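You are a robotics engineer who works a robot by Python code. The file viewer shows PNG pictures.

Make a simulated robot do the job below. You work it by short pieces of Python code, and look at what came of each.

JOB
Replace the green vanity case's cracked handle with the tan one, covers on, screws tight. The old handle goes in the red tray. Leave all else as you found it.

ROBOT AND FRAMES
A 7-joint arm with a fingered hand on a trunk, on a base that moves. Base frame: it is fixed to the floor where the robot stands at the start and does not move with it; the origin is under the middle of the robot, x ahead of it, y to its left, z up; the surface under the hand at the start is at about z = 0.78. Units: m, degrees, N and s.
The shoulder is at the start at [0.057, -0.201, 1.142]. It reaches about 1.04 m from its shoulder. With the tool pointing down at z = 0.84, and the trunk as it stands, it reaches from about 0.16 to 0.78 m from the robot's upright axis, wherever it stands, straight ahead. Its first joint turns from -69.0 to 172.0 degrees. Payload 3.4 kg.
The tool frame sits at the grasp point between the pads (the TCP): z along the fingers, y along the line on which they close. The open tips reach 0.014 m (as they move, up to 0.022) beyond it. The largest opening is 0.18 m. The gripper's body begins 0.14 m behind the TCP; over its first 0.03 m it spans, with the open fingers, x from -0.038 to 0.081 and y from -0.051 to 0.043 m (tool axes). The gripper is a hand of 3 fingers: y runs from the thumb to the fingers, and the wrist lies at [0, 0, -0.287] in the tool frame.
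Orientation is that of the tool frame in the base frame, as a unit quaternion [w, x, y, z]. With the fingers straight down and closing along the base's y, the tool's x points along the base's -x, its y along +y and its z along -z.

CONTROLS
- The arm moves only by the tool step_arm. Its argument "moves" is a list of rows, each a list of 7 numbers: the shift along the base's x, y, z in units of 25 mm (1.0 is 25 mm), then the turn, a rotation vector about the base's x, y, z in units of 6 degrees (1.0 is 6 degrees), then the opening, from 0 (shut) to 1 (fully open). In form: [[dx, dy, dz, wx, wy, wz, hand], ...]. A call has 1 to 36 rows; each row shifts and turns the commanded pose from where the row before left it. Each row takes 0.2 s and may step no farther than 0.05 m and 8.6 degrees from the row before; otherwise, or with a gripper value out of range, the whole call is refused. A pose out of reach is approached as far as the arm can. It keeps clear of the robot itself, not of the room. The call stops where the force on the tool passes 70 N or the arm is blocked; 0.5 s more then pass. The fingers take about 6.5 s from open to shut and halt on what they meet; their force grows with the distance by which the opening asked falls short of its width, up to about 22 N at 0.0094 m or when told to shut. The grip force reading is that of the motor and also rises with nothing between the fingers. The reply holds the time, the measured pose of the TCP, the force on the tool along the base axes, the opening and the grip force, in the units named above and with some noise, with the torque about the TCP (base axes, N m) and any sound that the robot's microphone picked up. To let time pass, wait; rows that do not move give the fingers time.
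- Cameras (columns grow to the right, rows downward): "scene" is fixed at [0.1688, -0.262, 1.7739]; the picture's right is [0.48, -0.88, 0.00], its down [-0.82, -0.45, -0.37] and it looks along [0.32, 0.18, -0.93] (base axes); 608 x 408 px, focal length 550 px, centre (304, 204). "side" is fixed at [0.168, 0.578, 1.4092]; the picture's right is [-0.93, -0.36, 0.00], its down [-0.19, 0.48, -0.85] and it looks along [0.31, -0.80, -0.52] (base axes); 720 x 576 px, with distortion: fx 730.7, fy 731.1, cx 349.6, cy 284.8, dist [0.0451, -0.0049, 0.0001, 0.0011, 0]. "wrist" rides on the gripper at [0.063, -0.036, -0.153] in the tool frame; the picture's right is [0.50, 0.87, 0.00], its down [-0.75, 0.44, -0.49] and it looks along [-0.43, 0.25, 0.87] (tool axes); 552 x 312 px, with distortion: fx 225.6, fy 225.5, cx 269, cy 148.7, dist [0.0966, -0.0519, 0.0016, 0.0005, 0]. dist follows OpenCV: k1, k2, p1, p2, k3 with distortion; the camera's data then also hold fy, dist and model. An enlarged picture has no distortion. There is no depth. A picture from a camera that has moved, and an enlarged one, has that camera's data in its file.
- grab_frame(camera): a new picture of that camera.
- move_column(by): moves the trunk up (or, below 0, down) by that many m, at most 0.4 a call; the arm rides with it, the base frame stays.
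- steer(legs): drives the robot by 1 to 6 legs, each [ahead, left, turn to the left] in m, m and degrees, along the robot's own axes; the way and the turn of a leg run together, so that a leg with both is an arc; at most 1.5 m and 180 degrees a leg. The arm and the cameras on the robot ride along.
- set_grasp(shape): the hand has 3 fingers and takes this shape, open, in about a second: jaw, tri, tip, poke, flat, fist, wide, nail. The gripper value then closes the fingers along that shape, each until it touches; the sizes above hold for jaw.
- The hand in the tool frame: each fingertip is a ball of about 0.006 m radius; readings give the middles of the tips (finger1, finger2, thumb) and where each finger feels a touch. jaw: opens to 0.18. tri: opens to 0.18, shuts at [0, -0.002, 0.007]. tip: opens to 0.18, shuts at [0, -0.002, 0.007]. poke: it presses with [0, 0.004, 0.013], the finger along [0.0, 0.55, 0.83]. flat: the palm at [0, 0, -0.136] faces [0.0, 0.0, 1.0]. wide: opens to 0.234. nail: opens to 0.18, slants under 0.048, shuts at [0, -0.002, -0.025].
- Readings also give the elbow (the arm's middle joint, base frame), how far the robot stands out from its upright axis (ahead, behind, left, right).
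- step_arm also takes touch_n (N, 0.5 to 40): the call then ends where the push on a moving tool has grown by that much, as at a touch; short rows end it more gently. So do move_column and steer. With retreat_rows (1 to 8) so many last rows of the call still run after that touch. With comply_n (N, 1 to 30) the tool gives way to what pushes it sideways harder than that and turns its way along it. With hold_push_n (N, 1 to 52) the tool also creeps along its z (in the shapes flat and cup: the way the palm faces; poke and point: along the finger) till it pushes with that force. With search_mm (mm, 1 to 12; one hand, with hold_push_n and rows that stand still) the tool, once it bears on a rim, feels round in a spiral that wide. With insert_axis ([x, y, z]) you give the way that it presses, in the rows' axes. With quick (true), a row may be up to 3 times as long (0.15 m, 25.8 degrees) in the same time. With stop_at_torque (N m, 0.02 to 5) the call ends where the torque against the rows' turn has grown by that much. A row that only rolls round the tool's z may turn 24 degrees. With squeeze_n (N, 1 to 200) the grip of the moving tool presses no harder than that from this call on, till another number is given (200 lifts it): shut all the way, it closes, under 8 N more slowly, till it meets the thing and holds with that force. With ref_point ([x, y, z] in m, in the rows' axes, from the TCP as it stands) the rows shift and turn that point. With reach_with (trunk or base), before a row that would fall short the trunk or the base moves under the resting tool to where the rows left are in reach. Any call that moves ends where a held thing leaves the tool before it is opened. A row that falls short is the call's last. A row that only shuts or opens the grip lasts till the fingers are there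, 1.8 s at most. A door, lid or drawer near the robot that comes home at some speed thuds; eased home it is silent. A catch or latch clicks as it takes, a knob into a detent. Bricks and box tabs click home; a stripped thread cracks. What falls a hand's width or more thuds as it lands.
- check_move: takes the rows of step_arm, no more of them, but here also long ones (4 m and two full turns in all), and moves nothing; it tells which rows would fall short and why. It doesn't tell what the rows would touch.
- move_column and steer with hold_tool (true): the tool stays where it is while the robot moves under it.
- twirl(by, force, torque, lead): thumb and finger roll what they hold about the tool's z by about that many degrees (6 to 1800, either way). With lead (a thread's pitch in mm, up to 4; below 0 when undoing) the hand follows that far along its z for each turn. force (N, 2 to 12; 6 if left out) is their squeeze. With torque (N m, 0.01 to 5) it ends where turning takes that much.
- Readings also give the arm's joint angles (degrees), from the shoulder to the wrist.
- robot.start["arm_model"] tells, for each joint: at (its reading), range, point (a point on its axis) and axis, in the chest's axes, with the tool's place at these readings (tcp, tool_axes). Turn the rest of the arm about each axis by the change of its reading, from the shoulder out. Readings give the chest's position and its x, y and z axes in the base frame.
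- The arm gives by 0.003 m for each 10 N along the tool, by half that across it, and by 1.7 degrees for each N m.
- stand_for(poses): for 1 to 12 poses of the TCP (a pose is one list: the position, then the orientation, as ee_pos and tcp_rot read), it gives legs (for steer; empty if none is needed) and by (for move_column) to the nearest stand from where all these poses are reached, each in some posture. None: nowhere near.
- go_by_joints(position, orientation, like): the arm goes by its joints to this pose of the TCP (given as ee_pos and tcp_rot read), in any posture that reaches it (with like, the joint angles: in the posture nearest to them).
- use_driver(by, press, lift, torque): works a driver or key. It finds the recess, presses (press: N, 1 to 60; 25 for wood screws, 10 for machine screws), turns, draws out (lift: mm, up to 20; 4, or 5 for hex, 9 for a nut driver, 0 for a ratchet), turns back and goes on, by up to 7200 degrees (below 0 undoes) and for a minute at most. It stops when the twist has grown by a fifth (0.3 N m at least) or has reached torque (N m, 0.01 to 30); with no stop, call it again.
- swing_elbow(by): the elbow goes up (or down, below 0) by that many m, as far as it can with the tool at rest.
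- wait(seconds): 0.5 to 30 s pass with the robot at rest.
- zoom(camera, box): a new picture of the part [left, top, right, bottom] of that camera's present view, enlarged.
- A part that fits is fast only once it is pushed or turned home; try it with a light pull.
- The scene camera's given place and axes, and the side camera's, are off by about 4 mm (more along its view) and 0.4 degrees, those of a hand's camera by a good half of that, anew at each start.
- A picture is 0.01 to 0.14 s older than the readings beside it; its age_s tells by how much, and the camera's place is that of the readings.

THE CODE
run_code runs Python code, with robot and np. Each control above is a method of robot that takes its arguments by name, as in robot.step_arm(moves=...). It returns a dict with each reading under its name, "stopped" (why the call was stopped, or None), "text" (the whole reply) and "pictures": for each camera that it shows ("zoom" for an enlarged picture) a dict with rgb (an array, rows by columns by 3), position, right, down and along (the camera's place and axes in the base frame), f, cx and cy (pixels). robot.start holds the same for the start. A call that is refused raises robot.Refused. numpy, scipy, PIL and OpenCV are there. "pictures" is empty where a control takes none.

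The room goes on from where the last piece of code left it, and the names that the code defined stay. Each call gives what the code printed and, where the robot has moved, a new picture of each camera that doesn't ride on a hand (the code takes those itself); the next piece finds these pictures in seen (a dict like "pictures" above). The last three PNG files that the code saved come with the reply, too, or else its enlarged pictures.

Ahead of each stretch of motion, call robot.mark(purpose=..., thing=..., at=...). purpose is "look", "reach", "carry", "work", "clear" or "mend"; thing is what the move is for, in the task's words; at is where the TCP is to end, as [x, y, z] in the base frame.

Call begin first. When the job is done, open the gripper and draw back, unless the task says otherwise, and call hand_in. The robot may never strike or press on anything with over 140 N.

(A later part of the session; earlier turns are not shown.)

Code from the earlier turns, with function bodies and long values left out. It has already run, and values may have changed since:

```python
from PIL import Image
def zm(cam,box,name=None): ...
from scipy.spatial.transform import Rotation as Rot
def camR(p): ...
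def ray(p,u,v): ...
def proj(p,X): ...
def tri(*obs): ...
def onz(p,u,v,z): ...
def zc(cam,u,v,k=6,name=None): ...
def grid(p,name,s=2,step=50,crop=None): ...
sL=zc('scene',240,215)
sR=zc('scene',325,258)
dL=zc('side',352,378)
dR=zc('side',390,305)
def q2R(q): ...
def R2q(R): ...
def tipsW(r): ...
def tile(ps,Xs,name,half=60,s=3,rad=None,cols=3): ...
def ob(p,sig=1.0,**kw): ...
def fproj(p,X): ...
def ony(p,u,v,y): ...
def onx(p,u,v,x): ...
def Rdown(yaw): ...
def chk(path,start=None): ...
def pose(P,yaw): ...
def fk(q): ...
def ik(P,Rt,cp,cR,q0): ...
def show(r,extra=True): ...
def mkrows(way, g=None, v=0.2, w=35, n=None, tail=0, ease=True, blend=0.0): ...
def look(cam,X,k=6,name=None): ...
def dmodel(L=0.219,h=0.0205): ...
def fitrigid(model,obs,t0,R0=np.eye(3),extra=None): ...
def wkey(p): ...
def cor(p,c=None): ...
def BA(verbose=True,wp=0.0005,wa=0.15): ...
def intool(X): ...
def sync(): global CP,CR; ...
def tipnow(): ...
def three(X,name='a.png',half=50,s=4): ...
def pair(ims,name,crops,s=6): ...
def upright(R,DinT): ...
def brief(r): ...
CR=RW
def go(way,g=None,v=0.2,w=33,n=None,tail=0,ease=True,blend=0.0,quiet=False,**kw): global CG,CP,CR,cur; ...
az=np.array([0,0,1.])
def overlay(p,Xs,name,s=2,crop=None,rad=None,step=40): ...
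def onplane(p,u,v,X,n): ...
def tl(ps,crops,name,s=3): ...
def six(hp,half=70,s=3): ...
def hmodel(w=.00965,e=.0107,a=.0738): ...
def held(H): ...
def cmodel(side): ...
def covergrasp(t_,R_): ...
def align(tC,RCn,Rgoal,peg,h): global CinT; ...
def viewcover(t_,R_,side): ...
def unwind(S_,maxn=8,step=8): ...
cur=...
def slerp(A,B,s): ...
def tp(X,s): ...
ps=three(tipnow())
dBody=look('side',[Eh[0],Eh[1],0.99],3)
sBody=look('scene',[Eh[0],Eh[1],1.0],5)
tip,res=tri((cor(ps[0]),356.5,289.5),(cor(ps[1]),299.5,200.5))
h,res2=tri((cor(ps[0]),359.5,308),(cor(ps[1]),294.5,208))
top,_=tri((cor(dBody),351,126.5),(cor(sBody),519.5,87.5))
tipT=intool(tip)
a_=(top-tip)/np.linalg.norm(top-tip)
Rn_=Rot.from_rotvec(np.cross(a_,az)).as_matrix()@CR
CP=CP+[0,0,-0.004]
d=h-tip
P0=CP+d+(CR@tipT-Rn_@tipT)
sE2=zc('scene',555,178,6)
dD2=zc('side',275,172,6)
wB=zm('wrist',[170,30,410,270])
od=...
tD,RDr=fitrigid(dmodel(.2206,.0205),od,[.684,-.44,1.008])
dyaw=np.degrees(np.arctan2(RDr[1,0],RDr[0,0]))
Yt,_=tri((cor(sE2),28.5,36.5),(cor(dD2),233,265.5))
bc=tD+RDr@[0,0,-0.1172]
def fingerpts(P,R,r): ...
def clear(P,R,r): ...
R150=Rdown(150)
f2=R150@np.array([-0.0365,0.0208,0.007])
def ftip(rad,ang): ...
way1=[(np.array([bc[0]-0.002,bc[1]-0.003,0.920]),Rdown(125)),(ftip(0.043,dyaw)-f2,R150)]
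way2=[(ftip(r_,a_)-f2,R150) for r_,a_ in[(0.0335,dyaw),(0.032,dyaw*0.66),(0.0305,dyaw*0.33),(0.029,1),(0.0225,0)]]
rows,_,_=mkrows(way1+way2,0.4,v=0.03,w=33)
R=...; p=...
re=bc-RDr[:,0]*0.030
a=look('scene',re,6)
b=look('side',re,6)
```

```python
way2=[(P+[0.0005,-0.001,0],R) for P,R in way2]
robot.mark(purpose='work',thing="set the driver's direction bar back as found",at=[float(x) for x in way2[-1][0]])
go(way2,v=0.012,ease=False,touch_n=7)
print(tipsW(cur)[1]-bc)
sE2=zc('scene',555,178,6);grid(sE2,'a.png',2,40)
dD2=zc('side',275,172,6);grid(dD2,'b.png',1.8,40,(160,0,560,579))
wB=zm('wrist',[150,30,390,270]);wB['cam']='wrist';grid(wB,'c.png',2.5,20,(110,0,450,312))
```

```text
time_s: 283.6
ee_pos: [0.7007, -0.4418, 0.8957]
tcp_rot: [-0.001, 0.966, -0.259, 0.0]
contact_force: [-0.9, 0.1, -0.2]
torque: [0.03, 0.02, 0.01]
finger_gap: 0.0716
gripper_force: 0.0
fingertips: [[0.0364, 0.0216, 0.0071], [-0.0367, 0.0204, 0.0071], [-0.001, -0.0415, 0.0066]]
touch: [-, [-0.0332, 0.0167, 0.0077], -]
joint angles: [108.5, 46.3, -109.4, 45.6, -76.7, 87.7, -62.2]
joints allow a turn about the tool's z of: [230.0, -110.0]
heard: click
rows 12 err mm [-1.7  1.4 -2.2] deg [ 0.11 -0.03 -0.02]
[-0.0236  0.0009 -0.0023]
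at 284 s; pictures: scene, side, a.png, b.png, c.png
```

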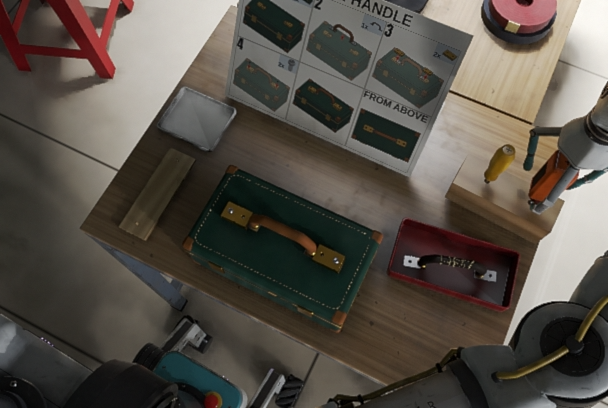

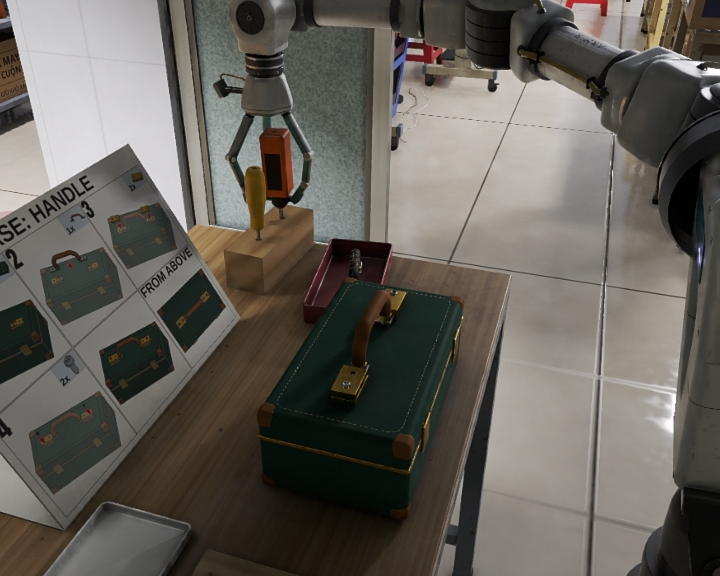

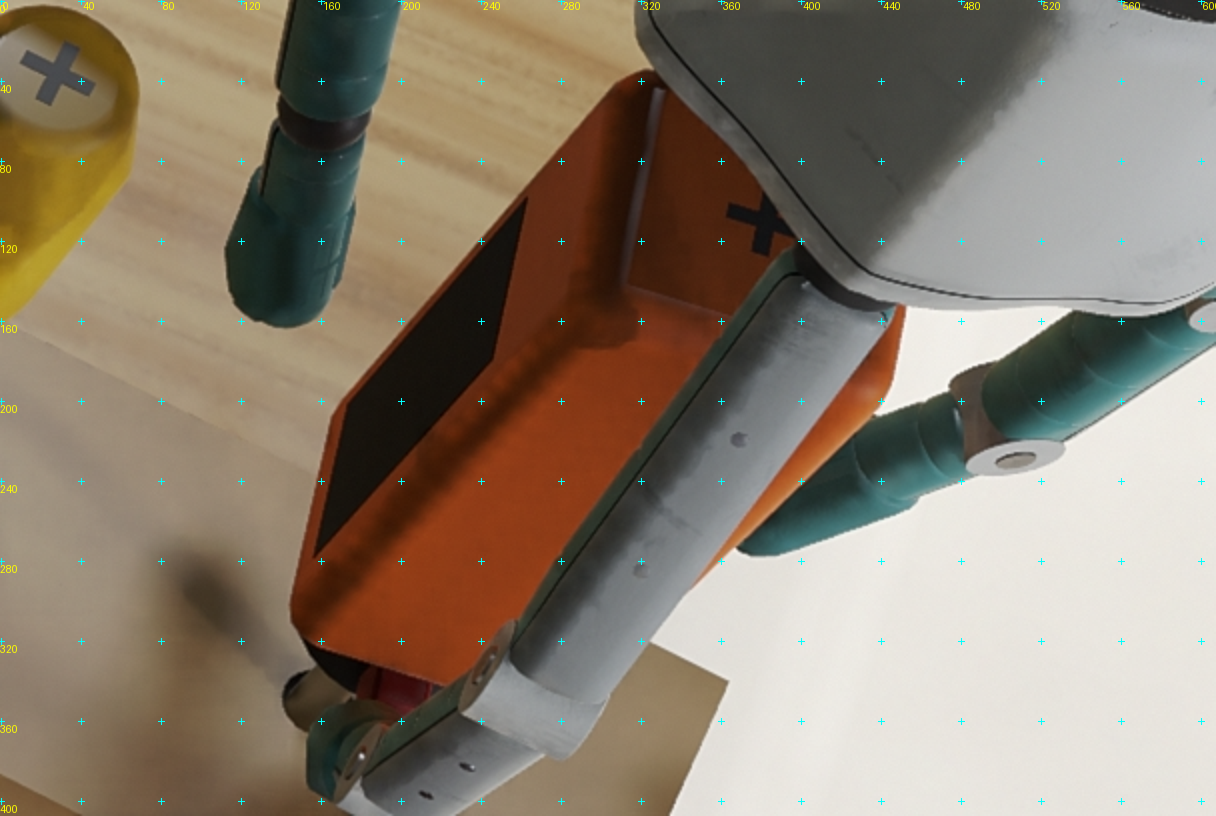

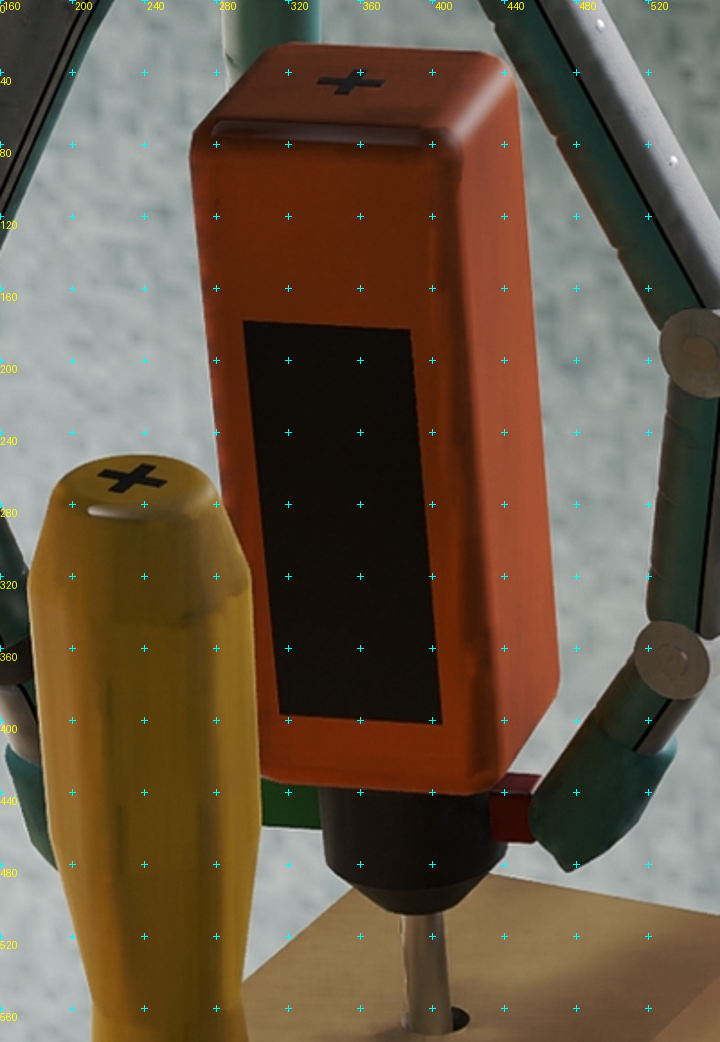

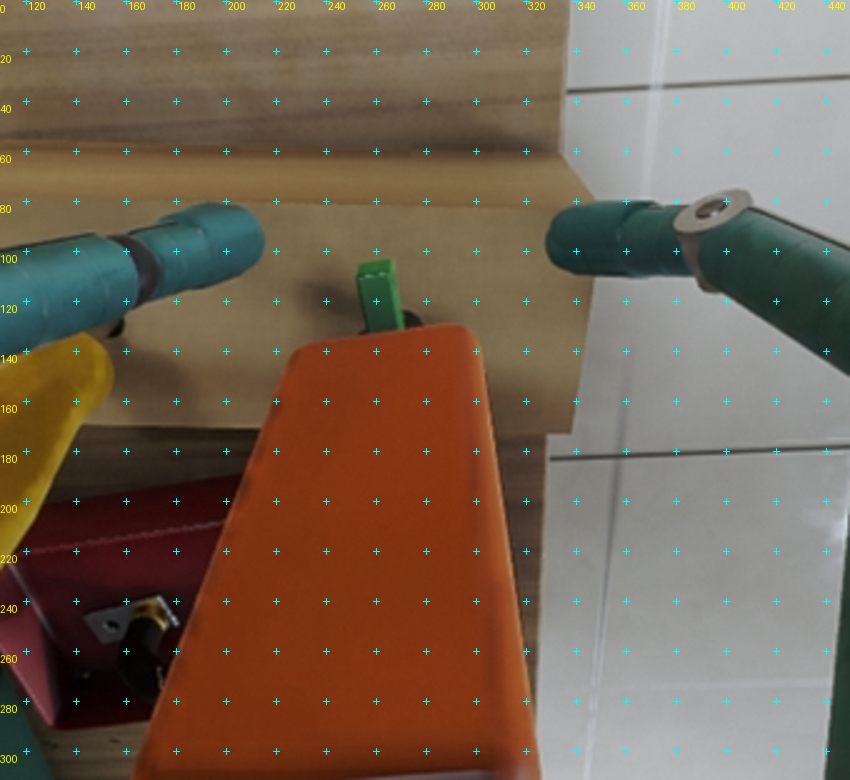

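```python
end=[0.56,-0.42,1.08]
robot.mark(purpose='clear',thing='electric driver',at=end)
way=[([0.6885,-0.4405,0.900],None),([0.6885,-0.4395,1.06],None),(end,None)]
print(robot.check_move(moves=mkrows(way,0.46,v=0.14,blend=0.01)[0])['text'])
go(way,g=lambda s,P:0.46 if P[2]<1.055 else 1.0,v=0.14,blend=0.01,tail=3)
zm('side',[290,265,460,420],'a.png')
sLb,sRb,dLb,dRb=zc('scene',240,215),zc('scene',325,258),zc('side',352,378),zc('side',390,305)
ims=[(sL,sLb,(180,110,420,310)),(sR,sRb,(200,110,440,310)),(dL,dLb,(220,230,460,430)),(dR,dRb,(250,180,490,380))]
o_=Image.new('RGB',(4*360,600))
for i,(p0,p1,c_) in enumerate(ims):
    for j,p_ in enumerate((p0,p1)): o_.paste(Image.fromarray(p_['rgb']).crop(c_).resize((360,300),Image.BICUBIC),(i*360,j*300))
o_.save('b.png')
zm('side',[200,115,410,325],'c.png');
```

```text
every row is in reach
fingertips at the last pose, as now bent (base frame): [[0.58, -0.456, 1.072], [0.517, -0.419, 1.072], [0.58, -0.383, 1.072]]
time_s: 287.7
ee_pos: [0.5586, -0.4205, 1.0784]
tcp_rot: [-0.001, 0.966, -0.259, 0.0]
contact_force: [-0.7, 0.3, 0.1]
mean force: [0.12, 0.11, 0.12]
torque: [-0.02, -0.03, 0.0]
finger_gap: 0.1798
gripper_force: 0.0
fingertips: [[0.0824, 0.0482, 0.0061], [-0.0842, 0.0484, 0.0082], [0.0006, -0.0969, 0.0074]]
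joint angles: [130.9, 61.6, -106.5, 75.3, -78.2, 107.2, -46.7]
joints allow a turn about the tool's z of: [220.0, -120.0]
rows 17 err mm [-1.4 -0.5 -1.6] deg [ 0.11 -0.03 -0.02]
at 288 s; pictures: scene, side, a.png, b.png, c.png
```

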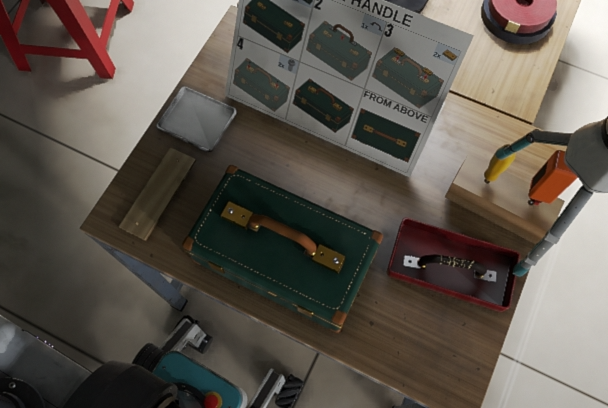

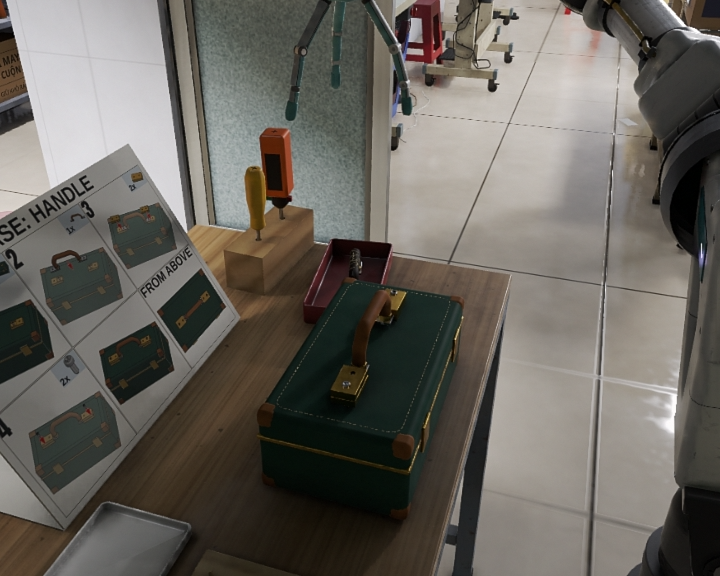

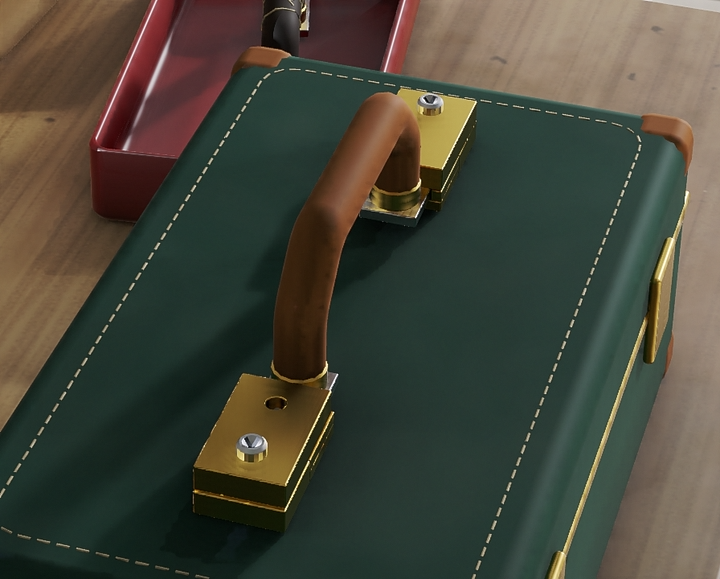

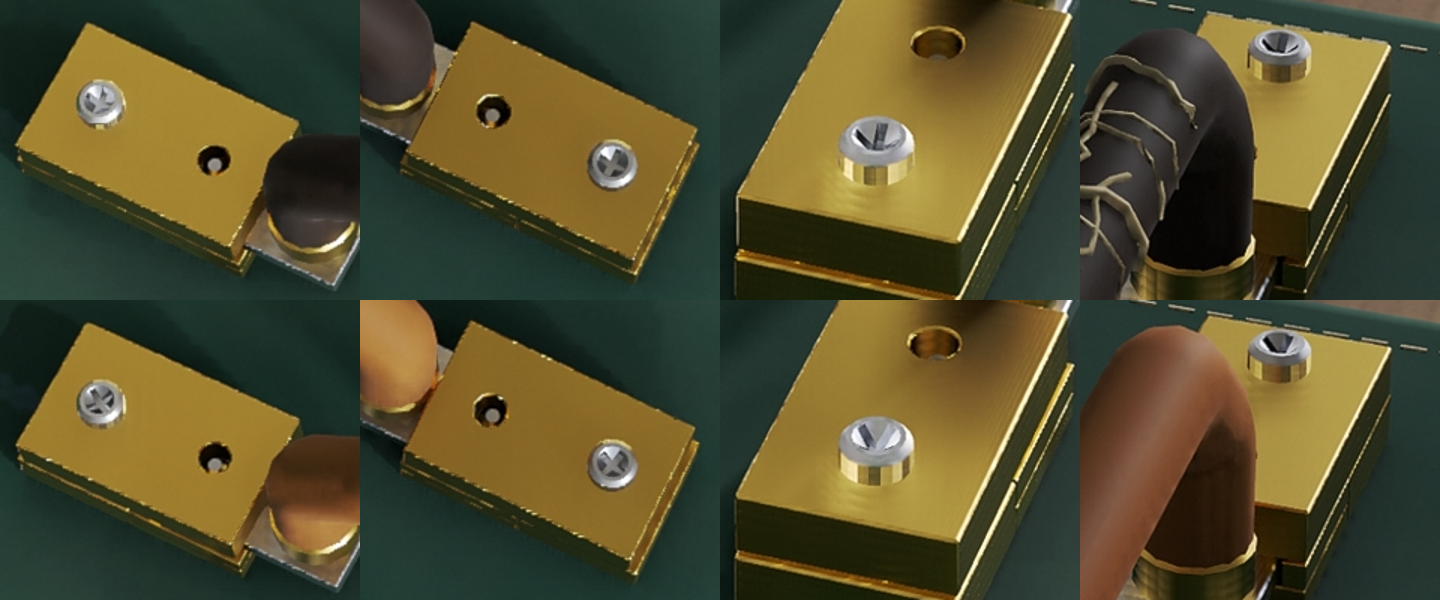

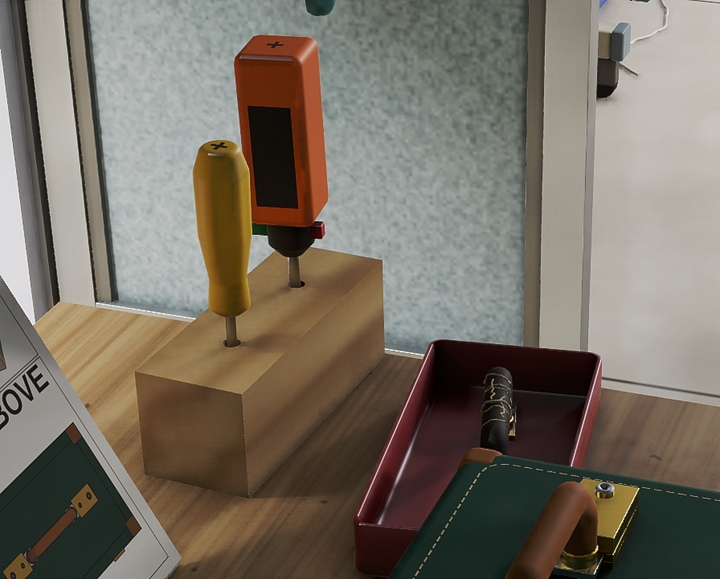

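Request:
hand_in()

```text
Handed in.
```

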